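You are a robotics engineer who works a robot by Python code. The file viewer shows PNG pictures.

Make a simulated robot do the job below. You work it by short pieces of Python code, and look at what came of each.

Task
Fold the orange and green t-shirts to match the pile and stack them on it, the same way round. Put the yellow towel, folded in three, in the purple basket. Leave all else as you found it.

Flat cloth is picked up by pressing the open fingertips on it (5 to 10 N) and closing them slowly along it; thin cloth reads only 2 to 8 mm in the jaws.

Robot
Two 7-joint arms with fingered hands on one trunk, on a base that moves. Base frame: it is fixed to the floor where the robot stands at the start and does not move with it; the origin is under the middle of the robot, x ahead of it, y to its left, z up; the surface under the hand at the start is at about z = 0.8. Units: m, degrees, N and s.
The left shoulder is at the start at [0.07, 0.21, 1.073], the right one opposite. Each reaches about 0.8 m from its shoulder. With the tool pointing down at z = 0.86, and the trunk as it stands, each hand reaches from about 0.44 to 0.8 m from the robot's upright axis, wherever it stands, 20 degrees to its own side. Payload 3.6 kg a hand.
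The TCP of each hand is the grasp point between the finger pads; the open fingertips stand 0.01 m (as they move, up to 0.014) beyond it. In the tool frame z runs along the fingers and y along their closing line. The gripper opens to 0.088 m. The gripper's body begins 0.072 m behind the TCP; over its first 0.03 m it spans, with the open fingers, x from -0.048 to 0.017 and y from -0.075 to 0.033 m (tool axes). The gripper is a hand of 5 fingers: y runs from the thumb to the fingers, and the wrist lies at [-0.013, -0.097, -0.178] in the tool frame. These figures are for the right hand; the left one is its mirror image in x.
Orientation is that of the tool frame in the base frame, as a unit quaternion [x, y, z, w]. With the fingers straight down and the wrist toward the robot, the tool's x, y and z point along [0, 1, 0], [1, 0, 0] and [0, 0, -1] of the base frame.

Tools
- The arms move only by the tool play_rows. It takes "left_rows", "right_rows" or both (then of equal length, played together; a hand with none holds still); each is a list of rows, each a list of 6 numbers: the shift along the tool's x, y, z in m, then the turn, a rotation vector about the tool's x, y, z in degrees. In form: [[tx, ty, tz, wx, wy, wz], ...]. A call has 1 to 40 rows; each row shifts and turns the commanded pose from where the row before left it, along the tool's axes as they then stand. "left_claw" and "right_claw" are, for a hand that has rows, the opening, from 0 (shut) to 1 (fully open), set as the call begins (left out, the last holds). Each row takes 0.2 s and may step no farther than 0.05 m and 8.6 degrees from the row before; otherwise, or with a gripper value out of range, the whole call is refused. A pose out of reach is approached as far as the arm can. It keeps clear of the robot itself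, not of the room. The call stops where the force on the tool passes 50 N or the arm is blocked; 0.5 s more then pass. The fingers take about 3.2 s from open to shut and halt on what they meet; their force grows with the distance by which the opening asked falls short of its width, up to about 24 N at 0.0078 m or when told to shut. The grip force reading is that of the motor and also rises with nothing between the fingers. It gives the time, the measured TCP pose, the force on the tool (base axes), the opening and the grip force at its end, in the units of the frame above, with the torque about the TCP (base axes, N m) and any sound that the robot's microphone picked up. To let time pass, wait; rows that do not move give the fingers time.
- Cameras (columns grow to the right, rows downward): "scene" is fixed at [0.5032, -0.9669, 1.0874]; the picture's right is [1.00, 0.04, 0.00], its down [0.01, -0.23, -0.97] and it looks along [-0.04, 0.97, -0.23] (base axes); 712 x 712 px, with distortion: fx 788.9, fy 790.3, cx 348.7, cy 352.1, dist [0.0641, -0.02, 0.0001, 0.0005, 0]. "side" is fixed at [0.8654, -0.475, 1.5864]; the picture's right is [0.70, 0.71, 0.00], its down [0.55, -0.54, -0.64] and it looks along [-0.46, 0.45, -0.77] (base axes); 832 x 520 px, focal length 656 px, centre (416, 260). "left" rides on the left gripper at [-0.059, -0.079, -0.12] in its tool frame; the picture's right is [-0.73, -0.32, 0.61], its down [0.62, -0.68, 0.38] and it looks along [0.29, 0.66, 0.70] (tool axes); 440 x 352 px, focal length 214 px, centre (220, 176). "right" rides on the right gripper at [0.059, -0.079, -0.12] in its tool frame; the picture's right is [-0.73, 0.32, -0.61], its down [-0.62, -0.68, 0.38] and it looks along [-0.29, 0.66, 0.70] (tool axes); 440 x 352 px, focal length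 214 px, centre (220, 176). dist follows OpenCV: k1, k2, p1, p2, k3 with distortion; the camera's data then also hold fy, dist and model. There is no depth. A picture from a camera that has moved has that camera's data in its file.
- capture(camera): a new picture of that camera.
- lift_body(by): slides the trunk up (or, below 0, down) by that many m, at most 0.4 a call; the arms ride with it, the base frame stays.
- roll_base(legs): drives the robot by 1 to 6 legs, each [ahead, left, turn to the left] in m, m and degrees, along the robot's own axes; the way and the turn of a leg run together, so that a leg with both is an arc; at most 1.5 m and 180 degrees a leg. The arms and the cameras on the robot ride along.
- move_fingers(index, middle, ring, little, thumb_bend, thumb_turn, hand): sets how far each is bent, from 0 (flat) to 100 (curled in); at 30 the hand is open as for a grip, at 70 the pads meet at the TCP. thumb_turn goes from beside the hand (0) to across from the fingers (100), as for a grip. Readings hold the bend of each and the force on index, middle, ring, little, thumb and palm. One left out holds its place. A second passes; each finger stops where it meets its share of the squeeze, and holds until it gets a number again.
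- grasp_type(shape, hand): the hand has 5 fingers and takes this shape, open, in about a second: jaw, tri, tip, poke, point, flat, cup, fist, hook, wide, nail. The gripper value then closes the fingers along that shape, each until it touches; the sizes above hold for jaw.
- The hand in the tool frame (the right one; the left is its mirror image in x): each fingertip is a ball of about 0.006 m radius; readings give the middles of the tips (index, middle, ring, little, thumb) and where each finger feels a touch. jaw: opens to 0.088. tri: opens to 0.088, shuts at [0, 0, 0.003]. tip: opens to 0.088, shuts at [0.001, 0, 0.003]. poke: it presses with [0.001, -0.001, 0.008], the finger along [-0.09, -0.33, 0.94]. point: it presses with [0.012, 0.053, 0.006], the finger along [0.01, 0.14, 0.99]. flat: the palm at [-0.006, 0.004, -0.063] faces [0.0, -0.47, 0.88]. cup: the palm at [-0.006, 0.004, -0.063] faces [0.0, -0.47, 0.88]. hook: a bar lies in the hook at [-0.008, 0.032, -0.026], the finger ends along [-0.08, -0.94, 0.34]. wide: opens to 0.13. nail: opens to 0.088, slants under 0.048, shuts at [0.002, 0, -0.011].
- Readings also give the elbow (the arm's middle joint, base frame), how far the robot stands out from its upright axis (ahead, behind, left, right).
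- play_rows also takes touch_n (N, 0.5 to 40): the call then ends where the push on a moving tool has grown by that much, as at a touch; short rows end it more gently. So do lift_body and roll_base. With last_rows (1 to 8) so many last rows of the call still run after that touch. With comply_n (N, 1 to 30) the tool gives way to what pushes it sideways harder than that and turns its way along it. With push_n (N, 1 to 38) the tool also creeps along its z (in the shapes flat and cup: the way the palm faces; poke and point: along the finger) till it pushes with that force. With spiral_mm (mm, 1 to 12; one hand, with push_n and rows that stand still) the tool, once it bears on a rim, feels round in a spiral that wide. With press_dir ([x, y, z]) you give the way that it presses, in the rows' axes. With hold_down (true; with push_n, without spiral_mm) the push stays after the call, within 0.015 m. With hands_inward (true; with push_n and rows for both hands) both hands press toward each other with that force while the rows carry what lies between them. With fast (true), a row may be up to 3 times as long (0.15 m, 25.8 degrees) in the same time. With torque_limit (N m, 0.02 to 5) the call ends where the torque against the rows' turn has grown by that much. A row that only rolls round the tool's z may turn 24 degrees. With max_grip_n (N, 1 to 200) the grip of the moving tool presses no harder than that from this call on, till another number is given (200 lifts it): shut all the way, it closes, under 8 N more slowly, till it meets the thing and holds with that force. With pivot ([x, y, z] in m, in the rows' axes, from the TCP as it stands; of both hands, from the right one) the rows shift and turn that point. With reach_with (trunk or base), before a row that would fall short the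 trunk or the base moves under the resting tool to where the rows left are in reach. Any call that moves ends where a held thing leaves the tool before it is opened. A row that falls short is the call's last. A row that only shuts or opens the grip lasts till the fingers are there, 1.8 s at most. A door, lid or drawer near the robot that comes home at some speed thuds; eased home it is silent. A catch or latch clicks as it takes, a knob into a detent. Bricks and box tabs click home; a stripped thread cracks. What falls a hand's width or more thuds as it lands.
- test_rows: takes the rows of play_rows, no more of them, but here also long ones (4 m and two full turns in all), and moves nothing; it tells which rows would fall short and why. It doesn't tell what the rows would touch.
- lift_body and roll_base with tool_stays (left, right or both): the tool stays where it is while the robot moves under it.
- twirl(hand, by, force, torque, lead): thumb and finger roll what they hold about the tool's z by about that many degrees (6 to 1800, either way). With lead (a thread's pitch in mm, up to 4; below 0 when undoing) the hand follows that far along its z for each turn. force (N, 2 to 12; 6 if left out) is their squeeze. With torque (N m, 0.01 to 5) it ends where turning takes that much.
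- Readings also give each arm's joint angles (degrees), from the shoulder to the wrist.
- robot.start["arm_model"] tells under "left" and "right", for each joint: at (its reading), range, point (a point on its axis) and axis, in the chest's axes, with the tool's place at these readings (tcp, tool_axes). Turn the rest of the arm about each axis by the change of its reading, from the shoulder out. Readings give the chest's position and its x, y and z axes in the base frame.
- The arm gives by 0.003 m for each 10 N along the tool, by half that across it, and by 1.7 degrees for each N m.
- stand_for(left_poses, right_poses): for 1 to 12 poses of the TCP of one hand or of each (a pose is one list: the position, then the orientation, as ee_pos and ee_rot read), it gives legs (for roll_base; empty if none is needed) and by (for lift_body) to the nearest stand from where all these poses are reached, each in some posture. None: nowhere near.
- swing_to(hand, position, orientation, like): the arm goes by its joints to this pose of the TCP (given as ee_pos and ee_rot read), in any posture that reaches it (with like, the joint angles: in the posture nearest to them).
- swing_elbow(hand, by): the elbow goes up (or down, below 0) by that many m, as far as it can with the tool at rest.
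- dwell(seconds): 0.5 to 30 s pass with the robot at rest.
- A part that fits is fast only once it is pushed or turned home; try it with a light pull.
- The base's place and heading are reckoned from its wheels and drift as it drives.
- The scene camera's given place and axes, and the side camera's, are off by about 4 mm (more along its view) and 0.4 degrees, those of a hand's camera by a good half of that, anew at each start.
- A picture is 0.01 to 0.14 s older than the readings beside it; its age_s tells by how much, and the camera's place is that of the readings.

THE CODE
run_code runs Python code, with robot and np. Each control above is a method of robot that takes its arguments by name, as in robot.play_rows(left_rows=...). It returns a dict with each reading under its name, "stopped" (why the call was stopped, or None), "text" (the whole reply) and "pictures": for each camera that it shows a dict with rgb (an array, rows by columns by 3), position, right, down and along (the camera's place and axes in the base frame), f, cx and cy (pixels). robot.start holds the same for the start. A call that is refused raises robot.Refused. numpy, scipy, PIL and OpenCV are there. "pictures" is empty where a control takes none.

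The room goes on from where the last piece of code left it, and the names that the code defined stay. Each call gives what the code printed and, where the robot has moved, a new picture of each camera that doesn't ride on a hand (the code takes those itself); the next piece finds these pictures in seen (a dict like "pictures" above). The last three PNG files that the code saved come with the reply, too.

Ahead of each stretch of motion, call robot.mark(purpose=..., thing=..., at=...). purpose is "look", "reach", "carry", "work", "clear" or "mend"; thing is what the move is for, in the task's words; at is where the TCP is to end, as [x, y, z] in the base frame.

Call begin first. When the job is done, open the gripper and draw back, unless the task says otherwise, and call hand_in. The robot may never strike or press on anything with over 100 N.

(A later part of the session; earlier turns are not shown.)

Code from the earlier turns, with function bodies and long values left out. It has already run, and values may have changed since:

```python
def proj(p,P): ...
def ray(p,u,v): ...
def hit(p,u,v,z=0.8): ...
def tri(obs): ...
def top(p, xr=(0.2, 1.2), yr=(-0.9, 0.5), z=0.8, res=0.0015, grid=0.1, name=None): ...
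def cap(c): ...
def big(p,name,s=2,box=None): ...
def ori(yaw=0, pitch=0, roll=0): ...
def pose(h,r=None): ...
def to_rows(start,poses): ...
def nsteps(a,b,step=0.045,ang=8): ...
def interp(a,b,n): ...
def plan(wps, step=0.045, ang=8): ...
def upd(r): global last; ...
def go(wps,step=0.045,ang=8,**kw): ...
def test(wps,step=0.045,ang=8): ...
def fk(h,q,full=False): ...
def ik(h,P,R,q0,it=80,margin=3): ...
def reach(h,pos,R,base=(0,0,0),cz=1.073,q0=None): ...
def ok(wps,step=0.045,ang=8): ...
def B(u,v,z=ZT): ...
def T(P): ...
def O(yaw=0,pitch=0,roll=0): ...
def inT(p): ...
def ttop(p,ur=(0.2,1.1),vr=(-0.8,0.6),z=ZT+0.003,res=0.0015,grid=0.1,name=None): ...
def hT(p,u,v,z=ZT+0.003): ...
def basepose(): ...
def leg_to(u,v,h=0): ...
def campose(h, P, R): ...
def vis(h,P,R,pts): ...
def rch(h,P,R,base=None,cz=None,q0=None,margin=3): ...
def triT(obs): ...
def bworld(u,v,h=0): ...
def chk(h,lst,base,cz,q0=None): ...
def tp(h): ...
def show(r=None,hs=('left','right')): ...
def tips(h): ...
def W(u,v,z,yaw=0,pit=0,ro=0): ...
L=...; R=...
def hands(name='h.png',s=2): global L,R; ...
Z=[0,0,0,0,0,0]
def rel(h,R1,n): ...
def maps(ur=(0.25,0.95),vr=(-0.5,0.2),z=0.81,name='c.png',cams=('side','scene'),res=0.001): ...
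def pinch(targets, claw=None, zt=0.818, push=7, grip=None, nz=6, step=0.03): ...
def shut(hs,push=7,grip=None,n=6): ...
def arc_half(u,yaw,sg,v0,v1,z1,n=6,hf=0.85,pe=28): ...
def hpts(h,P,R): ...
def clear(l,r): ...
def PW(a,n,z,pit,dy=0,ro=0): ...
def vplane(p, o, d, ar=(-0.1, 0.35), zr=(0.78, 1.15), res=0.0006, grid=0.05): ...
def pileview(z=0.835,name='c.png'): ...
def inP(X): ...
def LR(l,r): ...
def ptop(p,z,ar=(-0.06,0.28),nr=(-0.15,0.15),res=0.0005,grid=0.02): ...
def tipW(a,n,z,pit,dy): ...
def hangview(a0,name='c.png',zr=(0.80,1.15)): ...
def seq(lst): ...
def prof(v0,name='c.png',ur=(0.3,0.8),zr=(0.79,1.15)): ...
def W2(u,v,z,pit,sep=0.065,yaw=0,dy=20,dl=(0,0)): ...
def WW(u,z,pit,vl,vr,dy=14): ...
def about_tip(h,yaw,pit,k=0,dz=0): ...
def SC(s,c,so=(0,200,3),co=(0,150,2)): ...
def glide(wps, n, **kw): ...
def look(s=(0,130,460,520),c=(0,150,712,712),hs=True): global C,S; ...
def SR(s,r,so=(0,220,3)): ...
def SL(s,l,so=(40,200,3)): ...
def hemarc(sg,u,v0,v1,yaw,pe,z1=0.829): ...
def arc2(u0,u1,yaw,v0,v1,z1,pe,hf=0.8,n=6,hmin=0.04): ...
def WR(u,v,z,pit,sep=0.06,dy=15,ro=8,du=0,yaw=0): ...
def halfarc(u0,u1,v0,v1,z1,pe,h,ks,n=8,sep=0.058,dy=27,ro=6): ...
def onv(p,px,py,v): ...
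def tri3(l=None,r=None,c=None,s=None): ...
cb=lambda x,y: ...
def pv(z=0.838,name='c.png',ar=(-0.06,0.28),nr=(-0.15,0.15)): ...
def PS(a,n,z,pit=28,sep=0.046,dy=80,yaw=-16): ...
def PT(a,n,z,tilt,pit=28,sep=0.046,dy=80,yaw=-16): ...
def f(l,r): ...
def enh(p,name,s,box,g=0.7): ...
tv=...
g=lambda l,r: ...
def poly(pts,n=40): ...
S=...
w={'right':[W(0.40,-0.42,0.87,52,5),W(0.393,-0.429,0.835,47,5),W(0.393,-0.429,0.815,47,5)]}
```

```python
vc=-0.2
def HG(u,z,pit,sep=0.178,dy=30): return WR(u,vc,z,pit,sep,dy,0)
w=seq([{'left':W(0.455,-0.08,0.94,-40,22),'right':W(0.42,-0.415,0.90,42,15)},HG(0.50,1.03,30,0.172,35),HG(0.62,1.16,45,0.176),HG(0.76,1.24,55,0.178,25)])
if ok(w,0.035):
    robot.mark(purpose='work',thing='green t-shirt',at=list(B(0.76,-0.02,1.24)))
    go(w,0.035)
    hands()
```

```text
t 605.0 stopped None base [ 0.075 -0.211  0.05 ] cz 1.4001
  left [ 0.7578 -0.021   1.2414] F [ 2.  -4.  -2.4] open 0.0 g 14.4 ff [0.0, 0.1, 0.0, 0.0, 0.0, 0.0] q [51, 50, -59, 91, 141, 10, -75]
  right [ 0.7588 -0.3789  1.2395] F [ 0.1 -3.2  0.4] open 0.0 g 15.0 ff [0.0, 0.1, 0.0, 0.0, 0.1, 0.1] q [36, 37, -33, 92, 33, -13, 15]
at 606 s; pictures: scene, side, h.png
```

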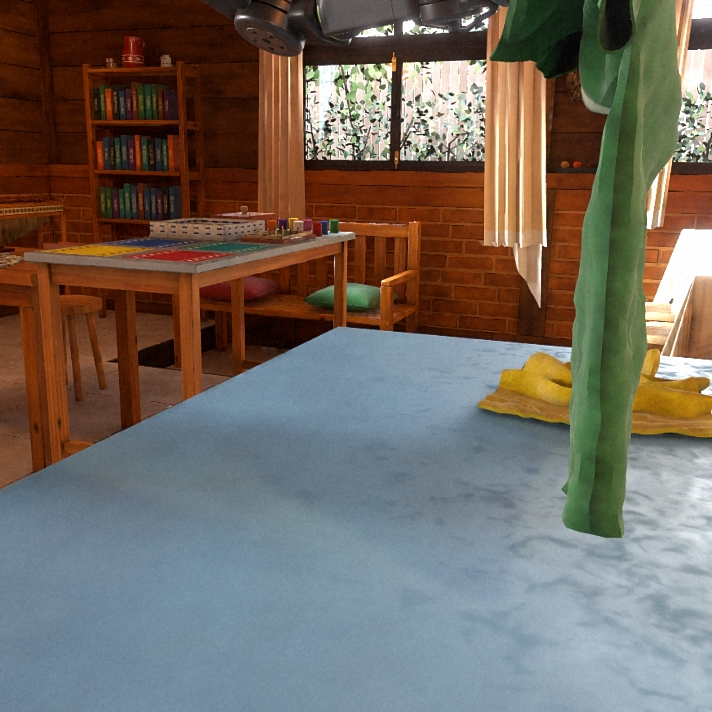

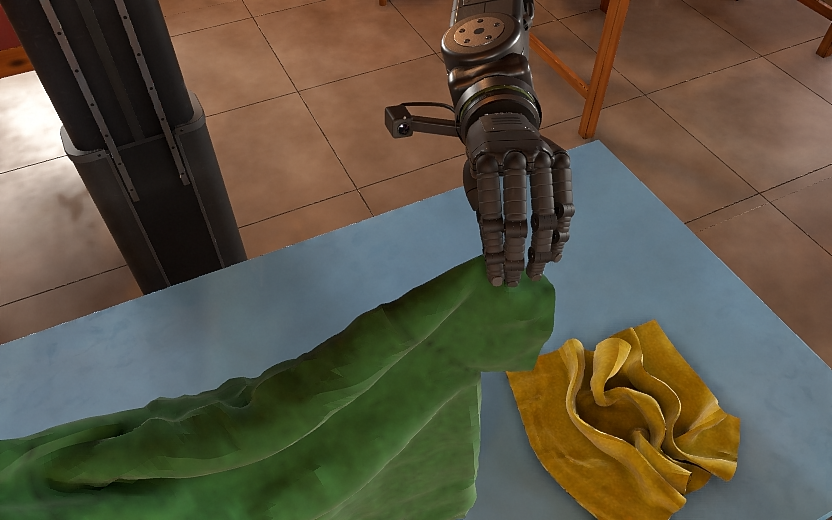

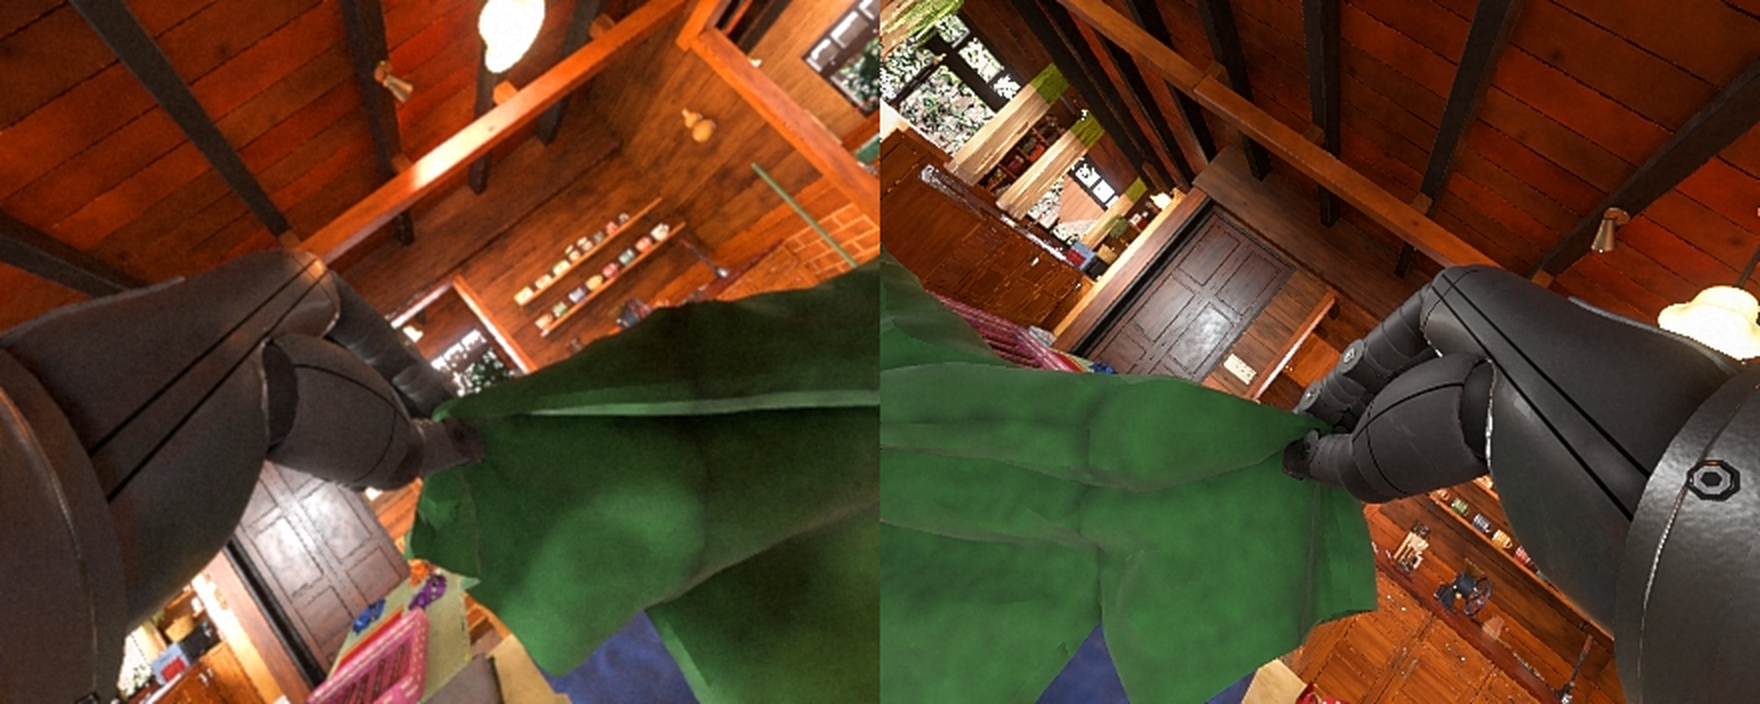

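```python
w=seq([HG(0.82,1.185,55,0.187,25)])
if ok(w,0.025):
    go(w,0.025)
    hands()
```

```text
t 608.4 stopped None base [ 0.075 -0.211  0.05 ] cz 1.3987
  left [ 0.8193 -0.013   1.1849] F [ 1.7 -3.8 -2.4] open 0.0 g 13.9 ff [0.0, 0.1, 0.1, 0.0, 0.0, 0.0] q [44, 30, -37, 65, 133, -10, -88]
  right [ 0.8193 -0.3874  1.1858] F [ 0.7 -3.1  0.9] open 0.0 g 14.4 ff [0.0, 0.0, 0.0, 0.1, 0.0, 0.1] q [52, 35, -57, 66, 41, 7, 18]
at 609 s; pictures: scene, side, h.png
```

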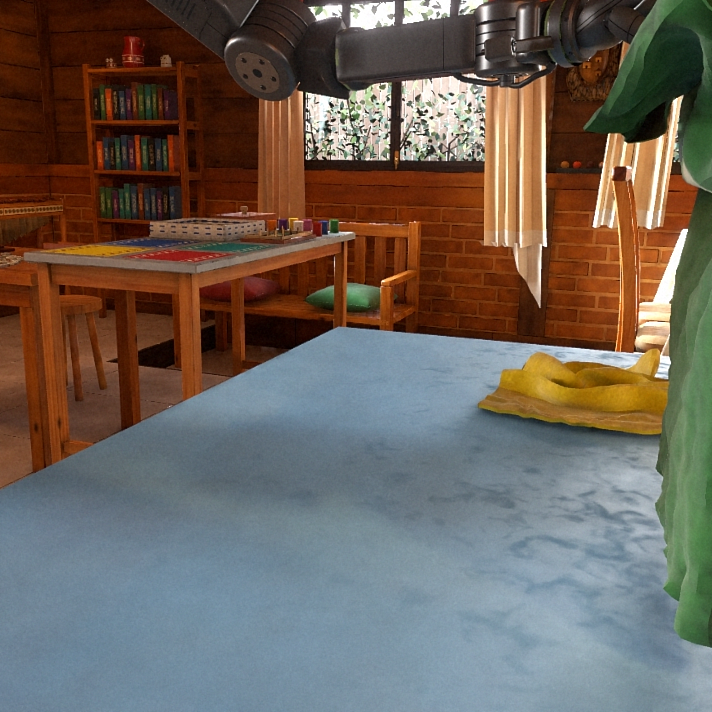

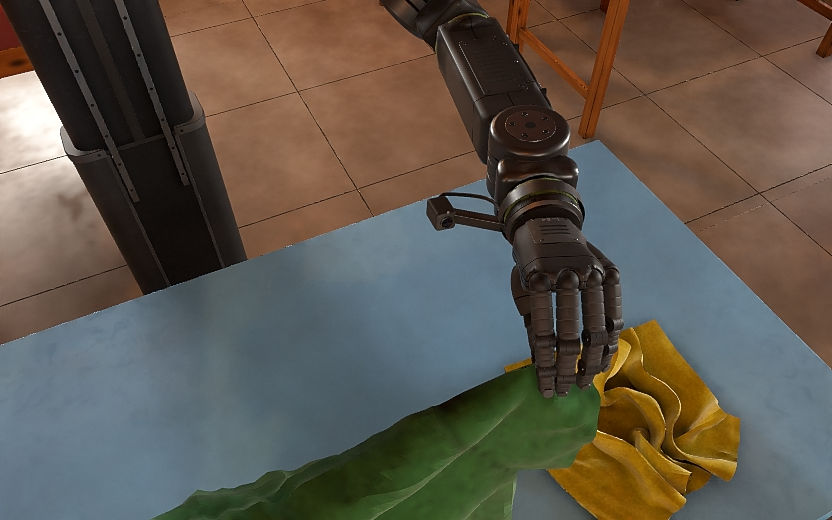

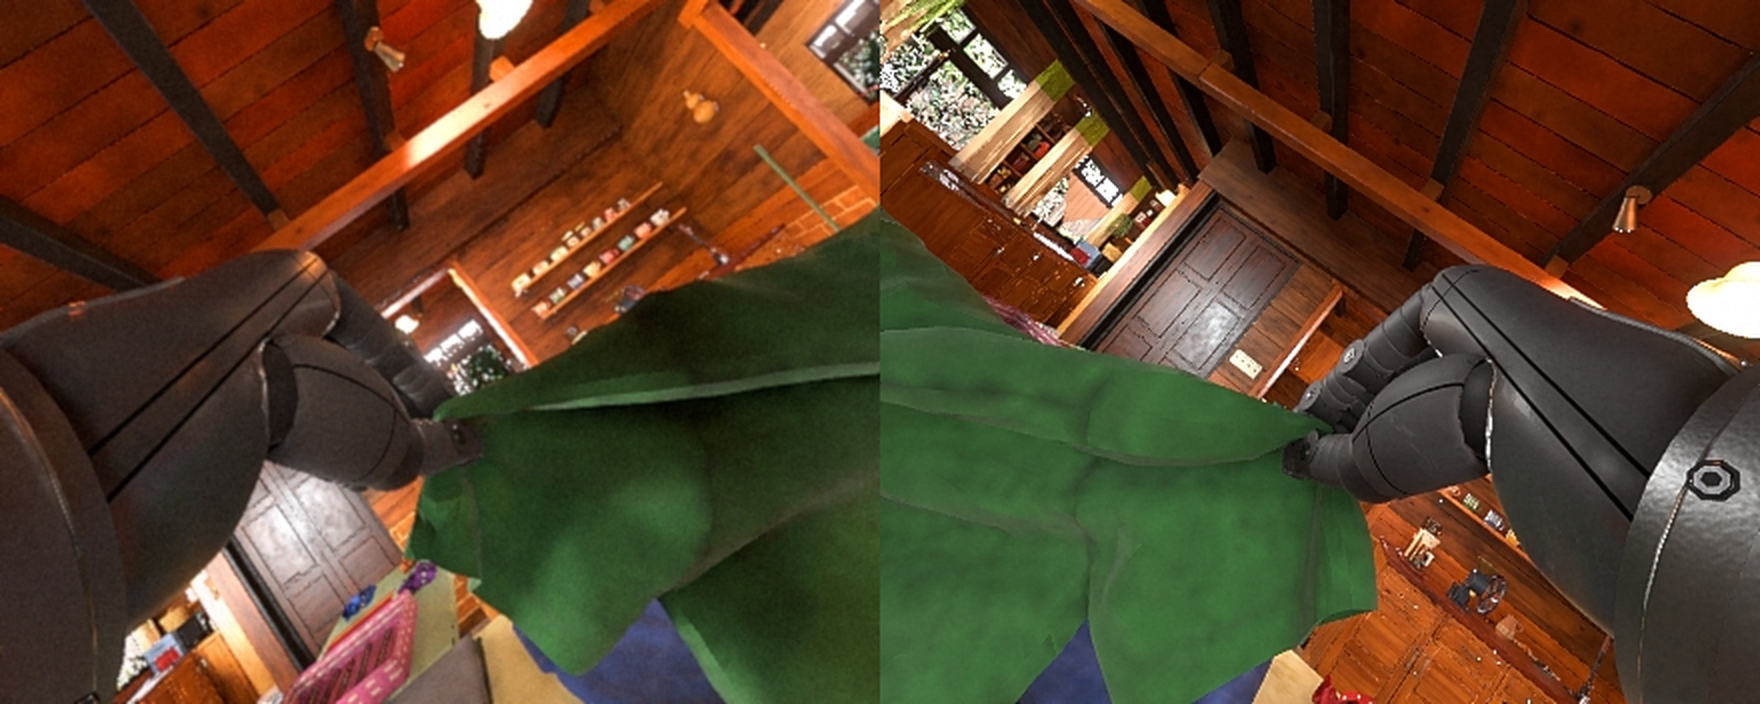

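```python
w=seq([HG(0.80,1.145,52,0.192,25),HG(0.66,1.035,42,0.195,28),HG(0.53,0.935,30,0.195,32),HG(0.44,0.888,20,0.195,36),HG(0.375,0.878,12,0.195,40)])
if ok(w,0.03):
    go(w,0.03)
    hands()
```

```text
t 615.7 stopped None base [ 0.075 -0.211  0.05 ] cz 1.3998
  left [ 0.3751 -0.0045  0.8778] F [ 0.  -1.3 -1.1] open 0.0 g 14.1 ff [0.0, 0.0, 0.1, 0.0, 0.0, 0.0] q [-2, 62, -62, 107, 137, 13, -96]
  right [ 0.3751 -0.3927  0.8776] F [-0.1 -1.3 -0.4] open 0.0 g 13.9 ff [0.1, 0.0, 0.0, 0.0, 0.0, 0.0] q [-22, 48, -33, 108, 24, -13, 2]
at 616 s; pictures: scene, side, h.png
```

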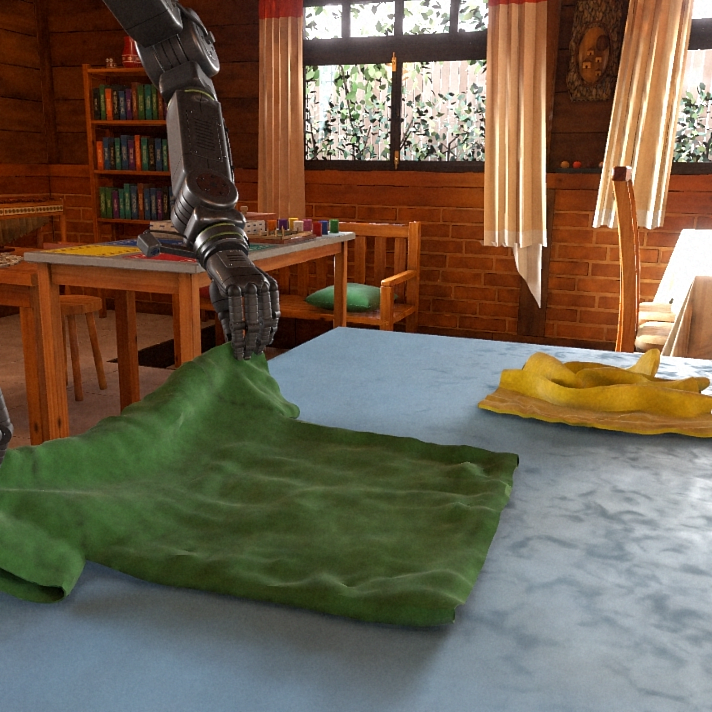

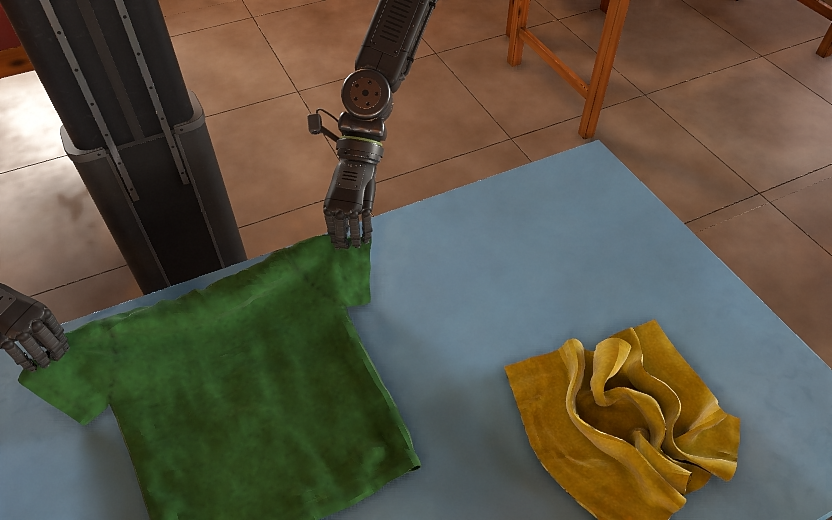

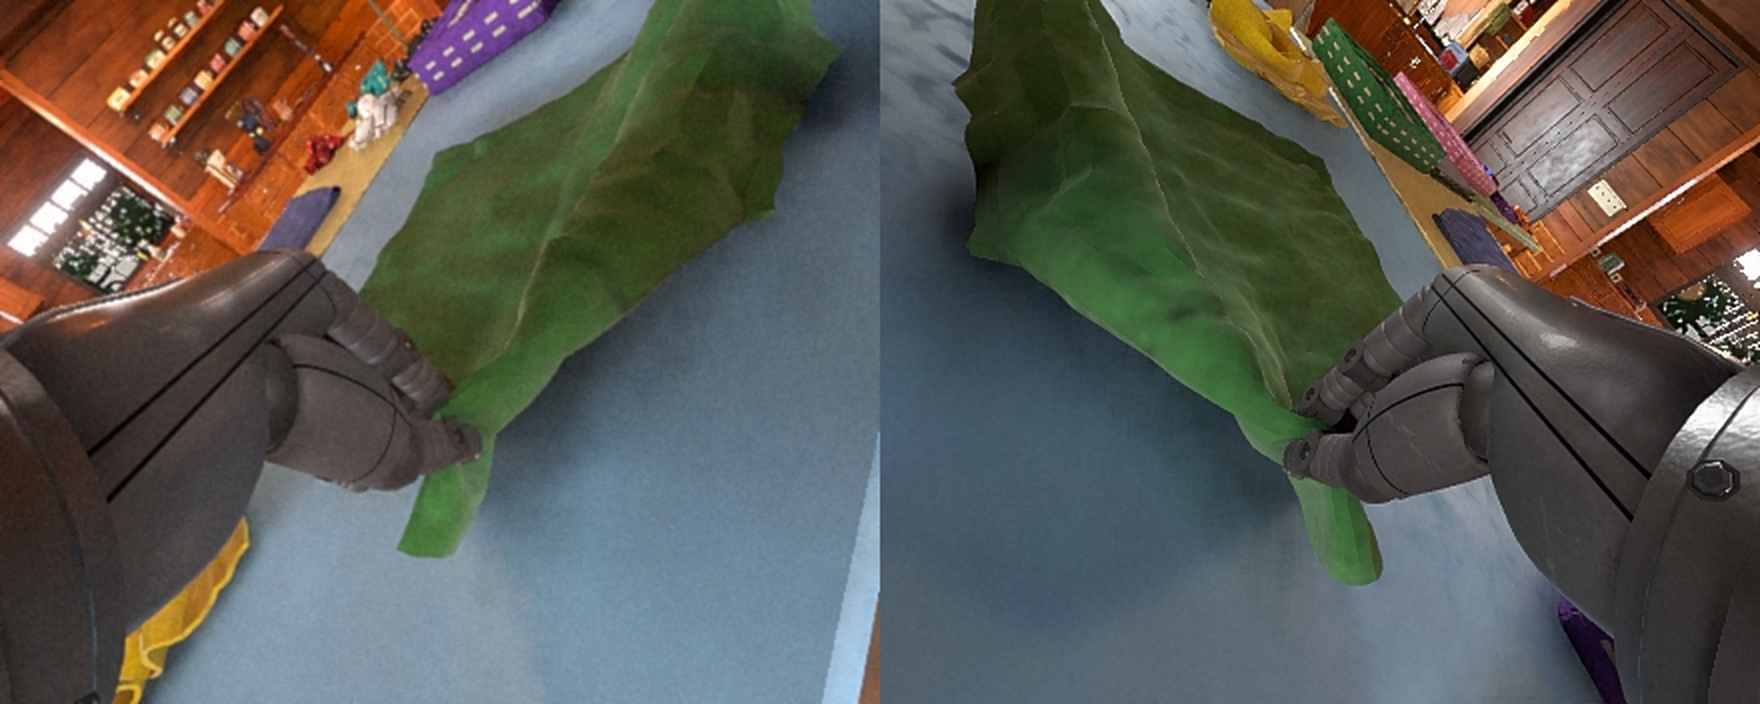

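```python
S=cap('side');C=cap('scene')
print(LR((775,210),(953,85)),LR((841,50),(968,250)))
print(hT(C,517,462,0.806),hT(S,420,468,0.806),hT(C,454,620,0.806))
print(hT(S,345,308,0.815),hT(S,110,405,0.815))
```

```text
(array([ 0.3224, -0.157 ,  0.8093]), array([0.0006, 0.0006])) (array([ 0.3128, -0.2624,  0.8069]), array([0.0005, 0.0005]))
[ 0.6804 -0.02    0.806 ] [ 0.6878 -0.0292  0.806 ] [ 0.6878 -0.3088  0.806 ]
[ 0.4304 -0.0245  0.815 ] [ 0.4419 -0.3553  0.815 ]
at 616 s; pictures: none, as the robot has not moved
```

```python
w=seq([HG(0.39,0.855,8,0.197,40),HG(0.402,0.82,3,0.199,40)])
if ok(w,0.02):
    go(w,0.02)
    robot.mark(purpose='clear',thing='green t-shirt',at=list(B(0.5,-0.02,0.92)))
    upd(robot.play_rows(left_rows=[Z]*3,right_rows=[Z]*3,left_claw=0.38,right_claw=0.38))
    w=seq([HG(0.40,0.84,3,0.202,40),HG(0.42,0.89,3,0.2,45),HG(0.52,0.93,3,0.18,65)])
    go(w,0.03)
    hands();S=cap('side');C=cap('scene');tv((0.28,0.8),(-0.48,0.08),0.808,0.0008,[S,C],grid=0.05)
```

```text
t 617.5 stopped None base [ 0.075 -0.211  0.05 ] cz 1.3993
  left [ 4.031e-01 -6.000e-04  8.209e-01] F [-0.2 -0.7 -0.7] open 0.0 g 13.9 ff [0.1, 0.0, 0.1, 0.0, 0.0, 0.0] q [23, 55, -88, 94, 153, 16, -101]
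  right [ 0.4032 -0.3989  0.8205] F [ 0.4 -0.7  0.2] open 0.0 g 13.5 ff [0.1, 0.0, 0.0, 0.0, 0.1, 0.0] q [-7, 44, -44, 94, 29, -19, -1]
t 621.4 stopped None base [ 0.075 -0.211  0.05 ] cz 1.3995
  left [ 0.5185 -0.0202  0.9303] F [-0.5 -0.6 -0.6] open 0.0354 g 0.2 ff [0.0, 0.0, 0.0, 0.0, 0.0, 0.0] q [75, 49, -128, 92, 146, -7, -81]
  right [ 0.52   -0.38    0.9298] F [ 0.8 -0.7 -0.4] open 0.033 g 0.0 ff [0.1, 0.0, 0.1, 0.0, 0.0, 0.0] q [27, 48, -58, 92, 78, -39, -43]
at 621 s; pictures: scene, side, h.png, c.png
```

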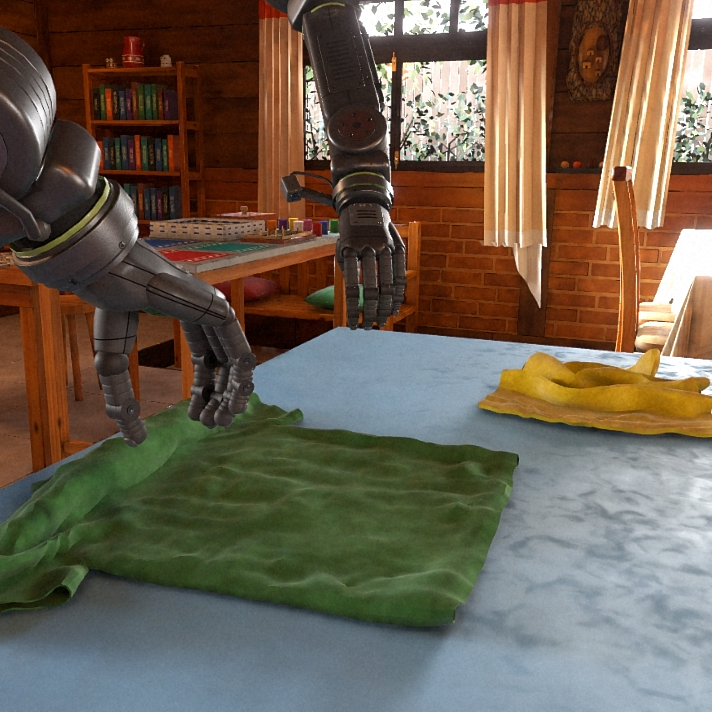

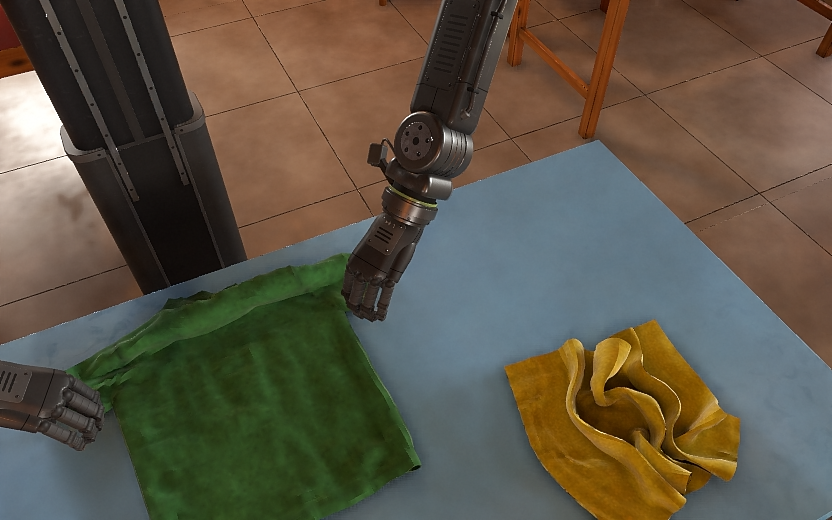

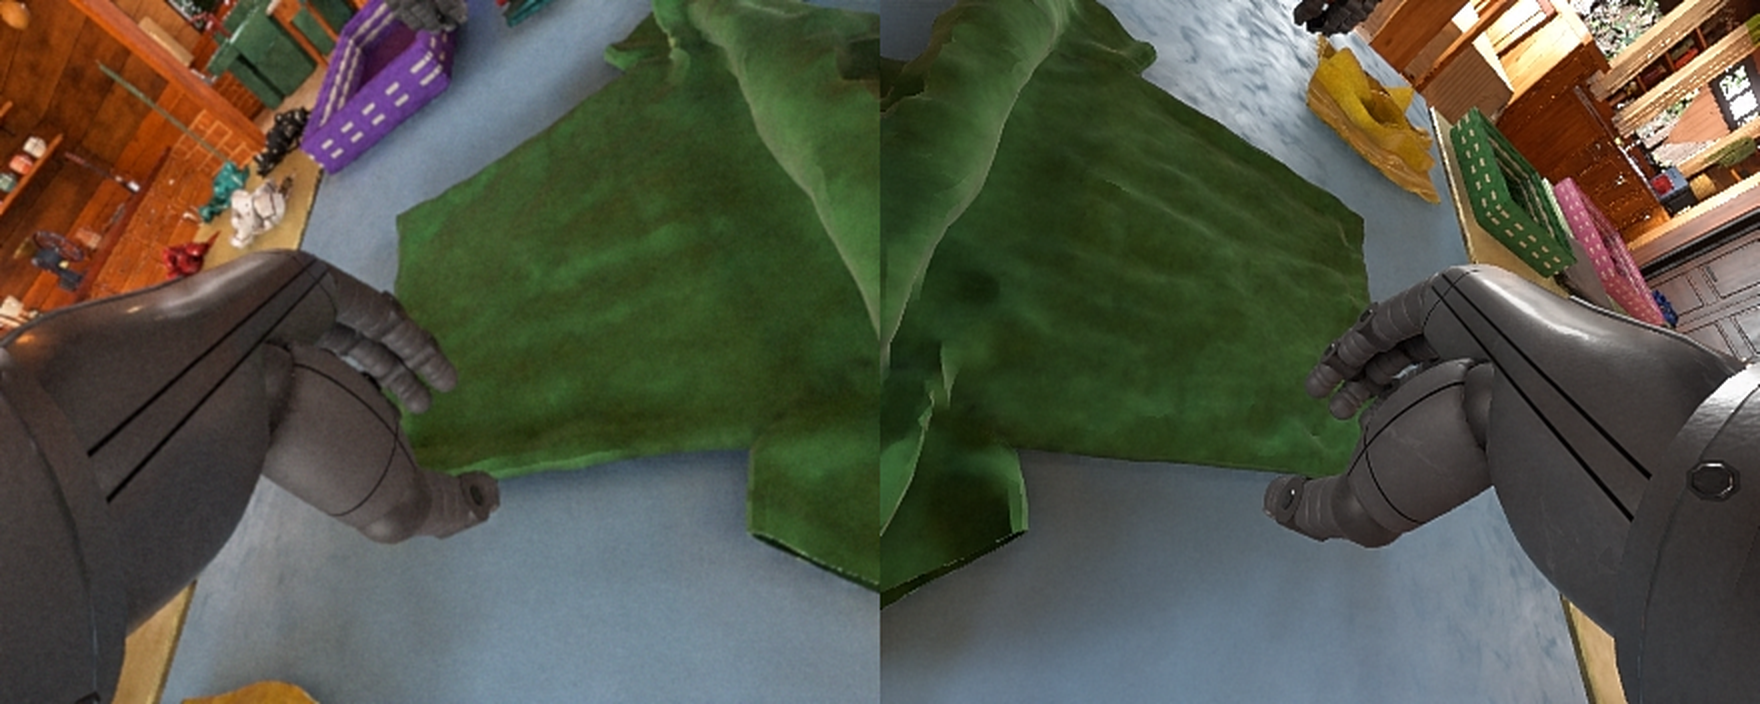

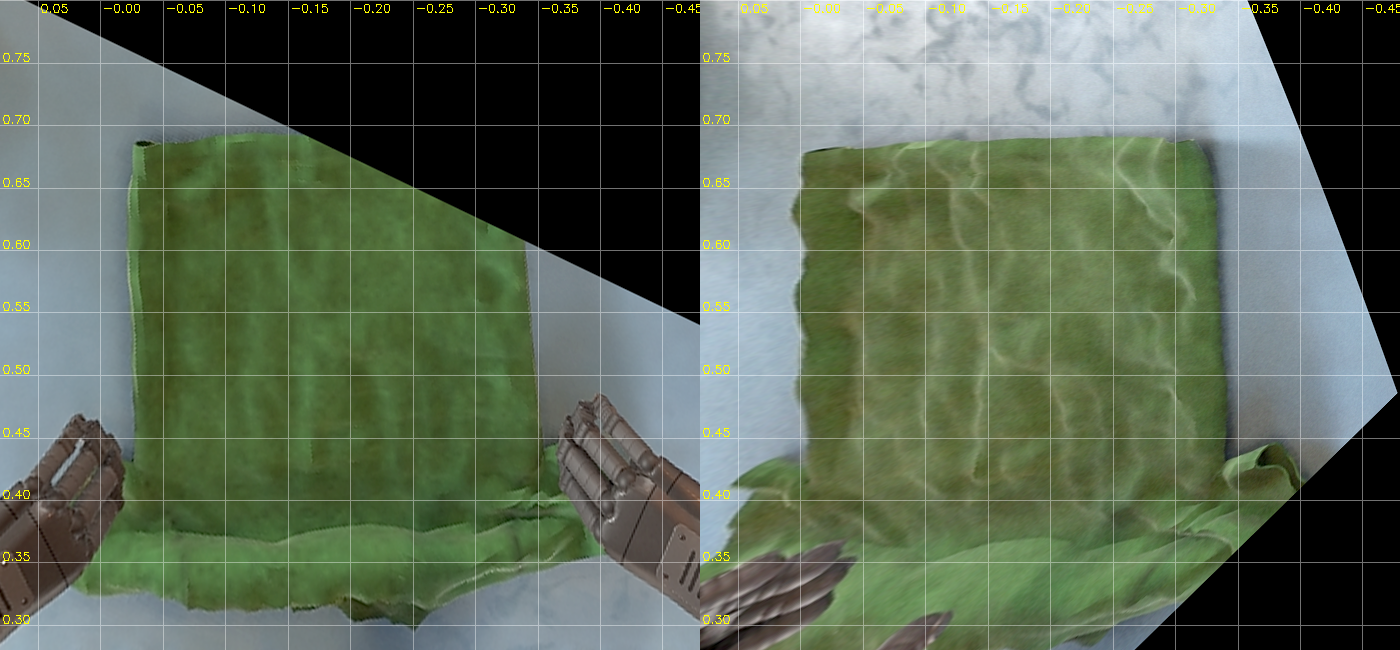

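```python
print(hT(L,398/2,215/2,0.808),hT(R,(1362-880)/2,218/2,0.812),hT(L,498/2,478/2,0.808),hT(R,(1280-880)/2,472/2,0.808))
print('armpits',LR((752,446),(1140,76)),LR((622,72),(1018,450)))
robot.mark(purpose='reach',thing='green t-shirt',at=list(B(0.67,-0.065,0.816)))
upd(robot.lift_body(by=-0.156,tool_stays='both'));show()
upd(robot.roll_base(legs=[leg_to(0.115,-0.197,0)]));show()
hands();S=cap('side');C=cap('scene');tv((0.4,0.78),(-0.4,0.02),0.808,0.0007,[L,R,S],grid=0.02)
```

```text
[ 0.7084 -0.3663  0.808 ] [ 0.7001 -0.0492  0.812 ] [ 0.5768 -0.0381  0.808 ] [ 0.59  -0.357  0.808]
armpits (array([ 0.4429, -0.037 ,  0.8053]), array([0.0029, 0.0029])) (array([ 0.4441, -0.3658,  0.8076]), array([0.0002, 0.0002]))
t 624.1 stopped None base [ 0.075 -0.211  0.05 ] cz 1.245
  left [ 0.5197 -0.0205  0.9307] F [-0.3 -0.3 -0.4] open 0.0354 g 0.1 ff [0.0, 0.0, 0.1, 0.0, 0.1, 0.1] q [112, 54, -148, 114, 123, -12, -44]
  right [ 0.5201 -0.3798  0.9305] F [ 0.8  0.2 -0.2] open 0.033 g 0.0 ff [0.0, 0.0, 0.0, 0.0, 0.0, 0.0] q [36, 59, -52, 114, 78, -53, -24]
t 625.9 stopped None base [ 0.116 -0.199  0.15 ] cz 1.2451
  left [ 0.5582 -0.0064  0.9303] F [ 0.   0.  -0.6] open 0.0354 g 0.0 ff [0.1, 0.0, 0.0, 0.0, 0.0, 0.0] q [112, 55, -148, 114, 123, -12, -44]
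  right [ 0.5587 -0.3664  0.9296] F [ 0.6  0.  -0.2] open 0.033 g 0.1 ff [0.0, 0.0, 0.1, 0.1, 0.0, 0.1] q [36, 59, -52, 114, 78, -53, -24]
at 626 s; pictures: scene, side, h.png, c.png
```

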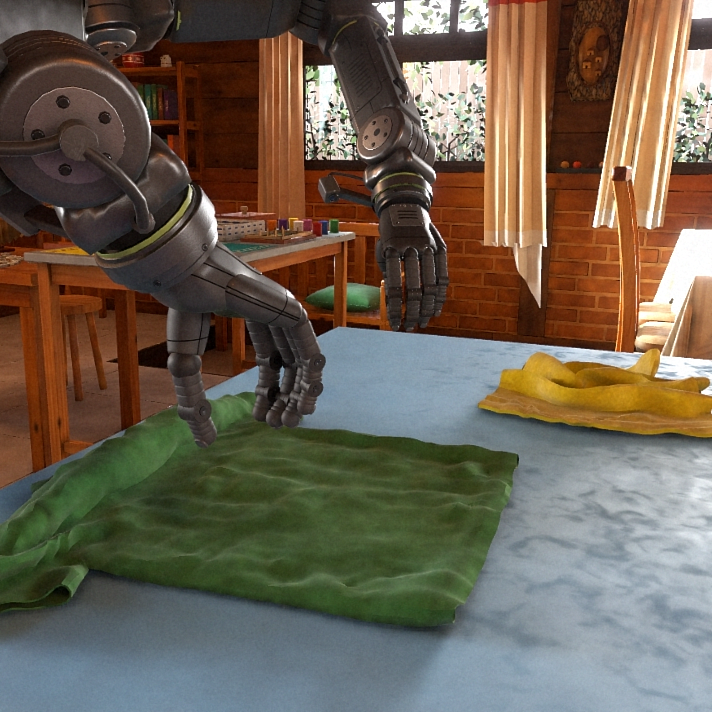

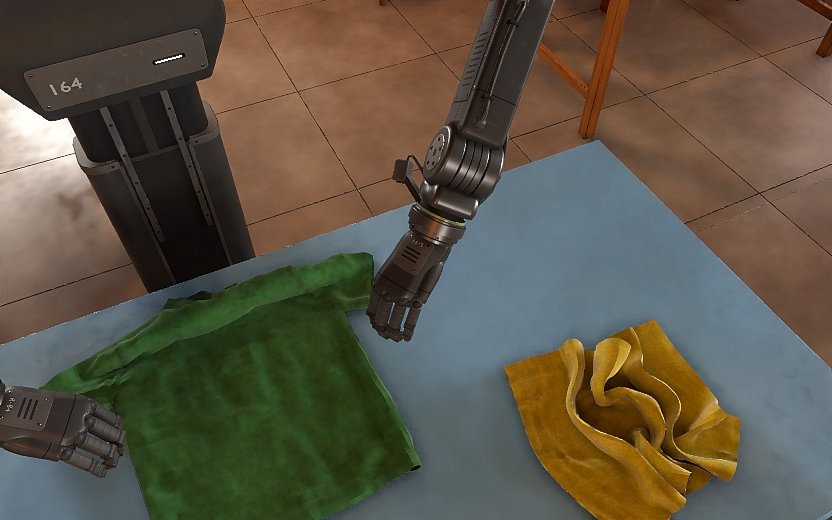

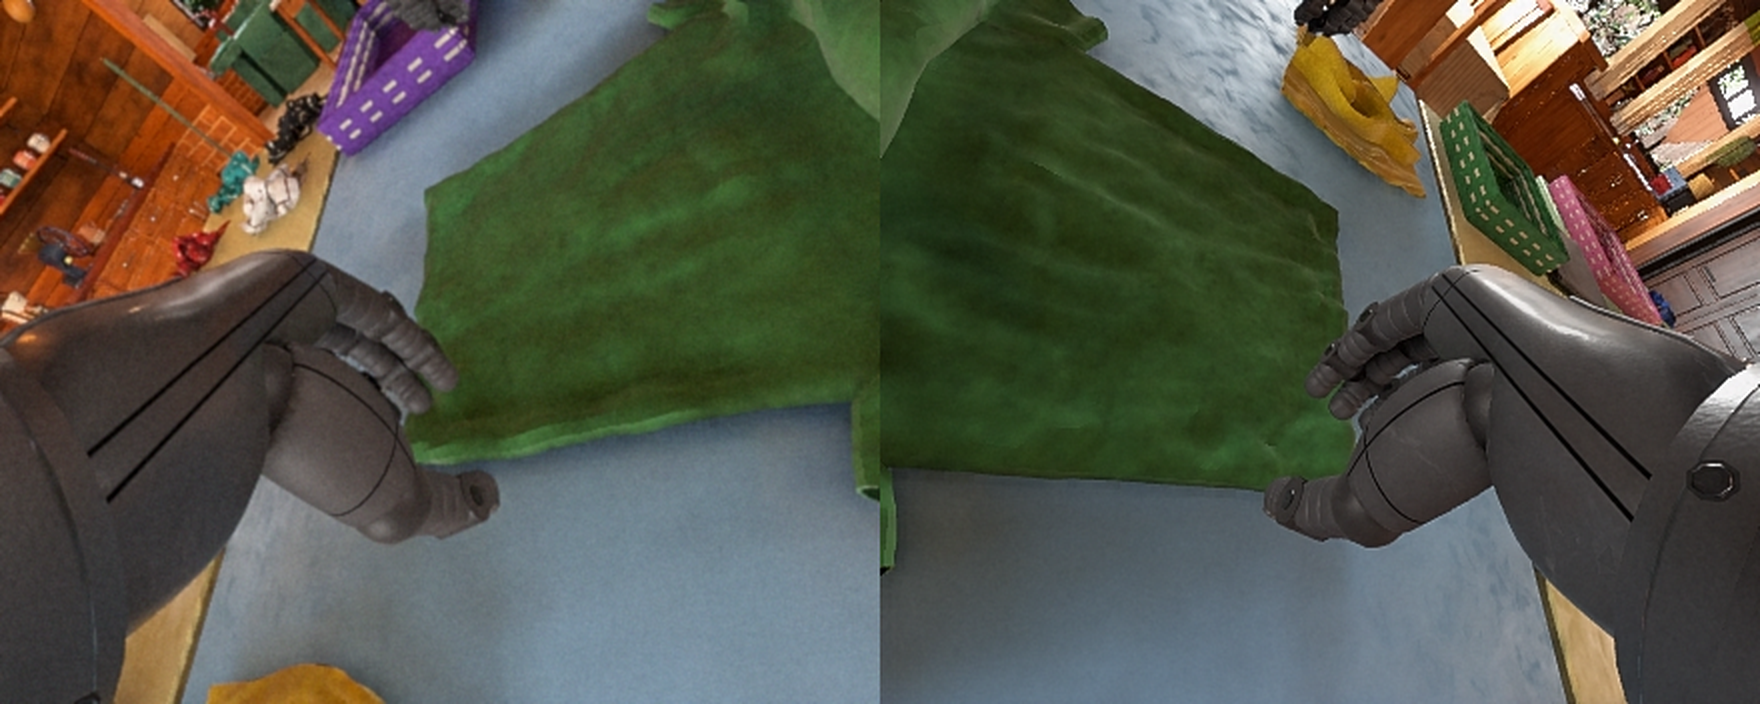

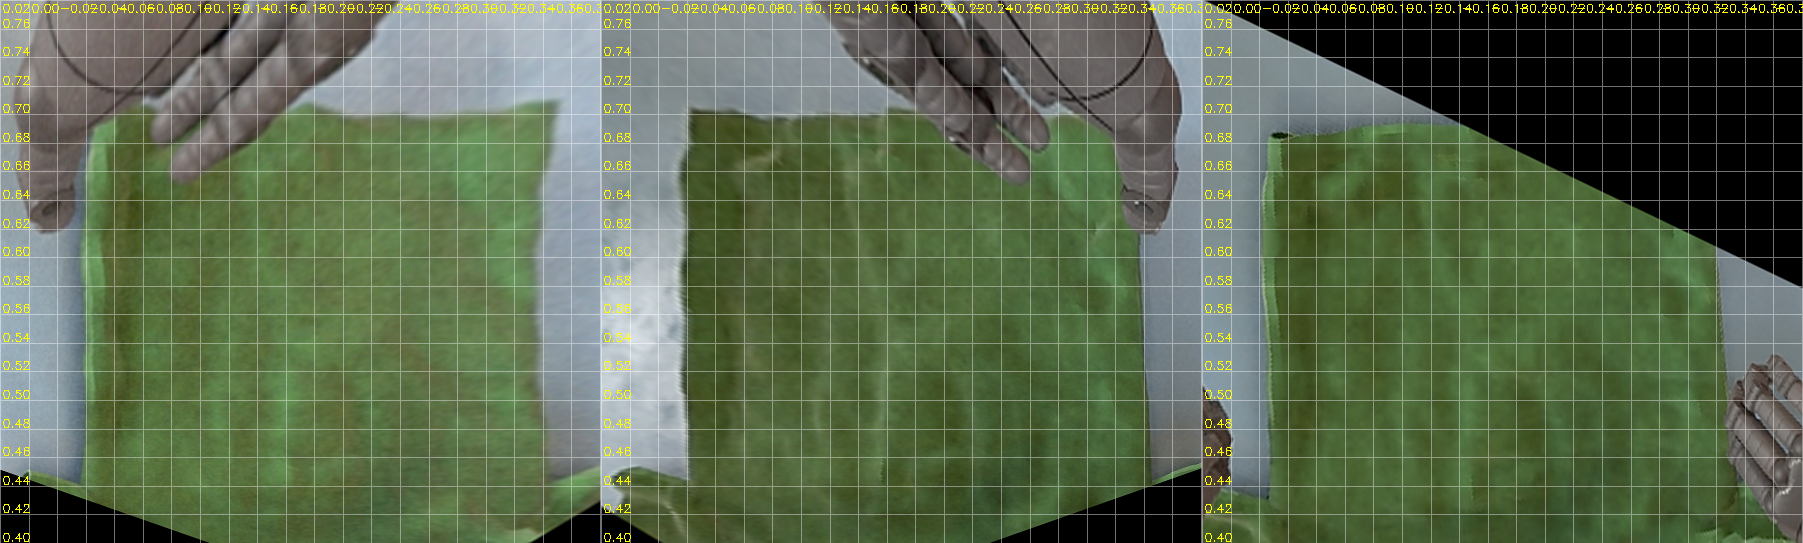

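```python
w={'left':[W(0.655,-0.065,0.86,-72,2),W(0.668,-0.072,0.835,-72,2),W(0.668,-0.072,0.816,-72,2)],'right':[W(0.655,-0.33,0.86,72,2),W(0.668,-0.324,0.835,72,2),W(0.668,-0.324,0.816,72,2)]}
w2={'left':w['left']+[W(0.73,-0.068,0.82,-68,8)],'right':w['right']+[W(0.73,-0.334,0.82,68,8)]}
if ok(w2,0.03):
    go(w,0.03)
    upd(robot.play_rows(left_rows=[Z]*5,right_rows=[Z]*5,push_n=7));show()
    shut(['left','right'],grip=12)
    hands()
```

```text
t 627.8 stopped None base [ 0.116 -0.199  0.15 ] cz 1.2447
  left [ 0.6683 -0.0721  0.8157] F [-0.3 -0.2  0.1] open 0.0354 g 6.7 ff [0.1, 0.0, 0.1, 0.0, 0.0, 0.0] q [72, 33, -110, 68, 130, -30, -66]
  right [ 0.6687 -0.3238  0.8158] F [ 0.4 -0.4  0.4] open 0.033 g 0.1 ff [0.1, 0.0, 0.1, 0.0, 0.0, 0.0] q [43, 31, -56, 68, 83, -55, -56]
t 629.5 stopped None base [ 0.116 -0.199  0.15 ] cz 1.2448
  left [ 0.6687 -0.0725  0.811 ] F [ 0.2 -0.8  7.6] open 0.024 g 0.2 ff [0.0, 0.1, 0.0, 0.0, 0.0, 0.0] q [71, 32, -110, 67, 130, -30, -67]
  right [ 0.6686 -0.324   0.8118] F [ 0.5 -1.6  8.4] open 0.0341 g 0.0 ff [0.1, 0.1, 0.0, 0.0, 0.0, 0.1] q [43, 30, -56, 67, 83, -54, -56]
t 633.0 stopped None base [ 0.116 -0.199  0.15 ] cz 1.2448
  left [ 0.6685 -0.0731  0.8106] F [-1.2 -2.   8.1] open 0.0066 g 12.1 ff [0.0, 0.0, 0.0, 0.1, 0.0, 0.0] q [71, 33, -109, 67, 130, -30, -68]
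  right [ 0.6686 -0.3228  0.8129] F [0.1 0.4 5.7] open 0.0 g 11.4 ff [0.0, 0.0, 0.0, 0.1, 0.0, 0.0] q [43, 30, -56, 67, 84, -54, -56]
at 633 s; pictures: scene, side, h.png
```

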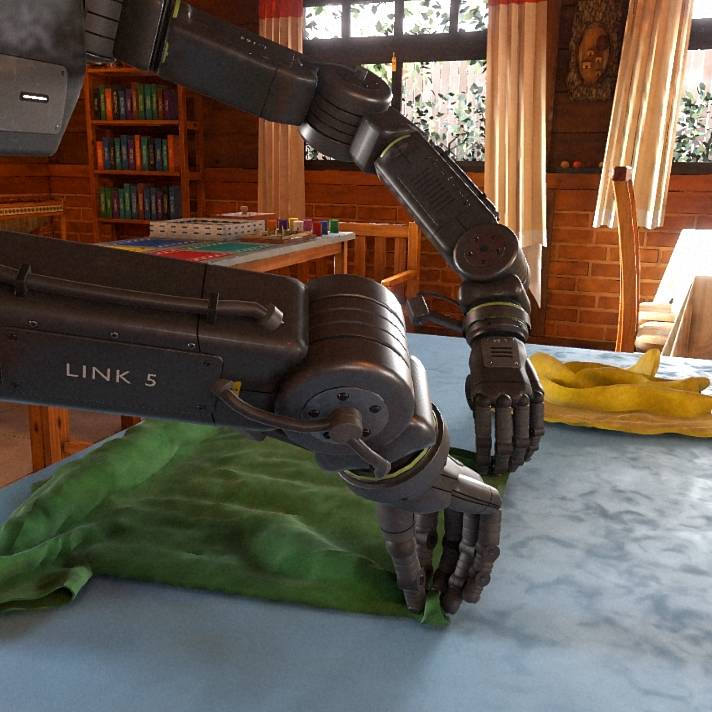

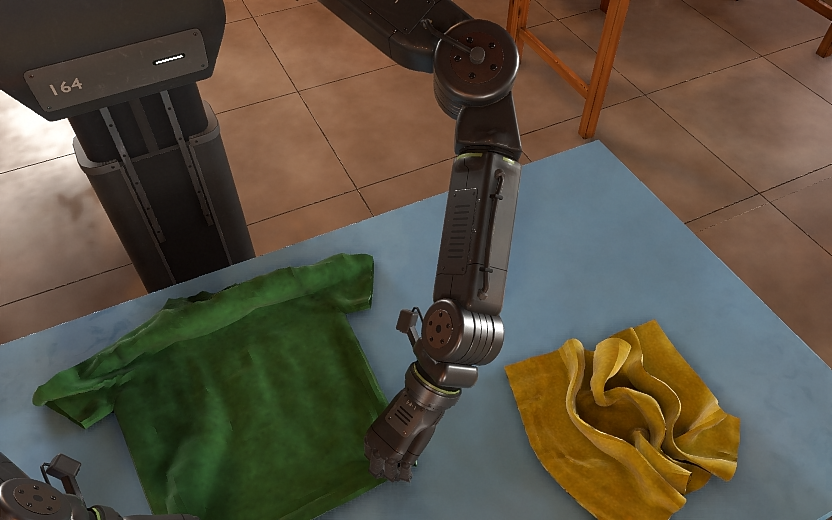

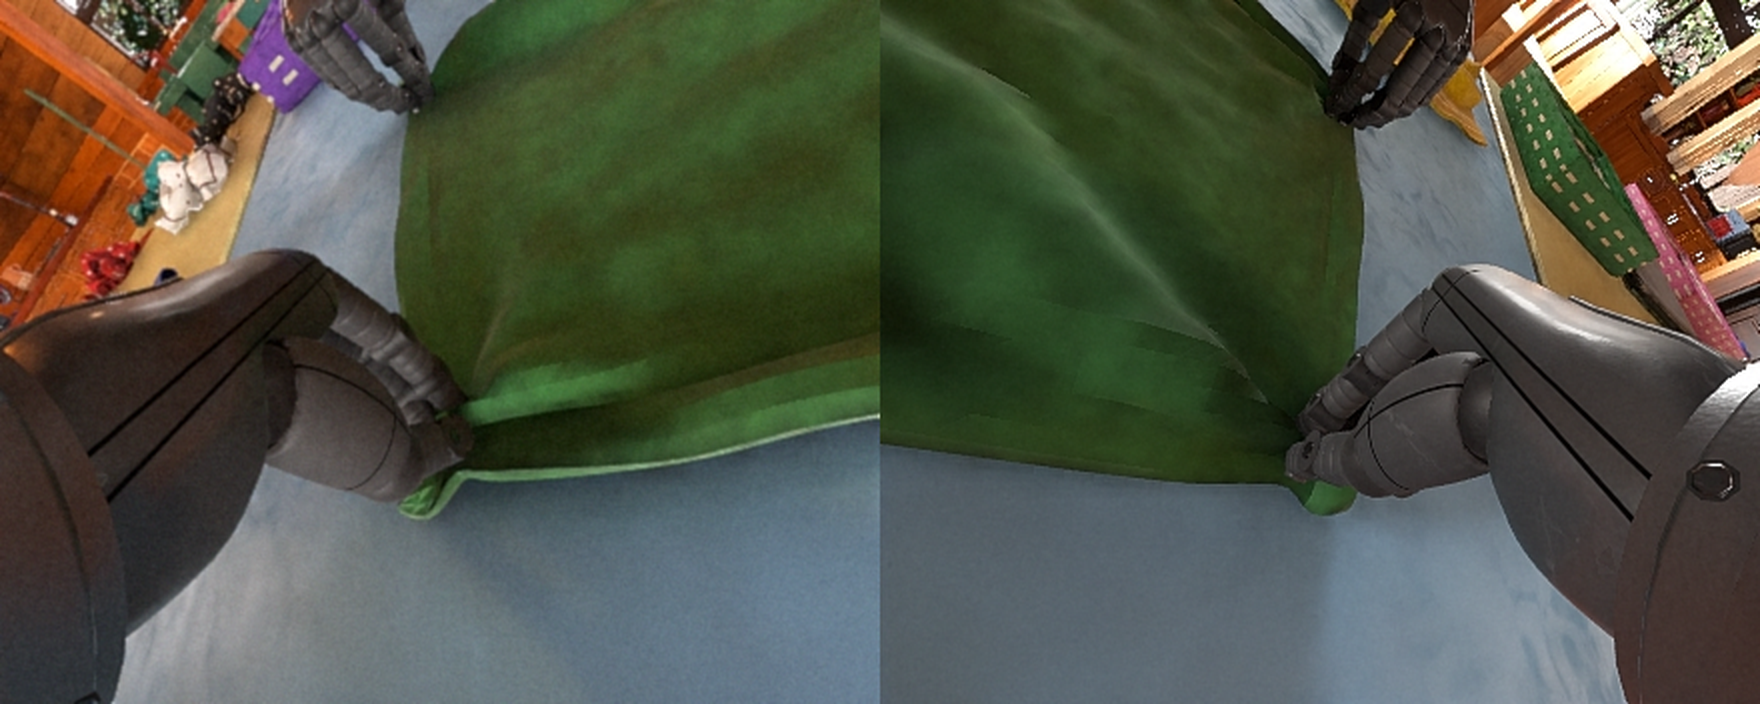

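```python
robot.mark(purpose='work',thing='green t-shirt',at=list(B(0.724,-0.075,0.82)))
w={'left':[W(0.685,-0.074,0.82,-71,4),W(0.724,-0.075,0.82,-68,8)],'right':[W(0.685,-0.325,0.82,71,4),W(0.724,-0.327,0.82,68,8)]}
go(w,0.015)
S=cap('side');C=cap('scene');tv((0.28,0.8),(-0.48,0.08),0.808,0.0008,[S],grid=0.05)
```

```text
t 634.7 stopped None base [ 0.116 -0.199  0.15 ] cz 1.2447
  left [ 0.7238 -0.0741  0.8161] F [-0.2 -2.  -0.4] open 0.0053 g 11.9 ff [0.0, 0.0, 0.0, 0.0, 0.0, 0.0] q [65, 26, -97, 48, 136, -38, -78]
  right [ 0.7238 -0.3275  0.8167] F [0.6 0.1 0.1] open 0.0 g 11.8 ff [0.0, 0.1, 0.1, 0.0, 0.0, 0.0] q [48, 22, -50, 47, 91, -55, -71]
at 635 s; pictures: scene, side, c.png
```

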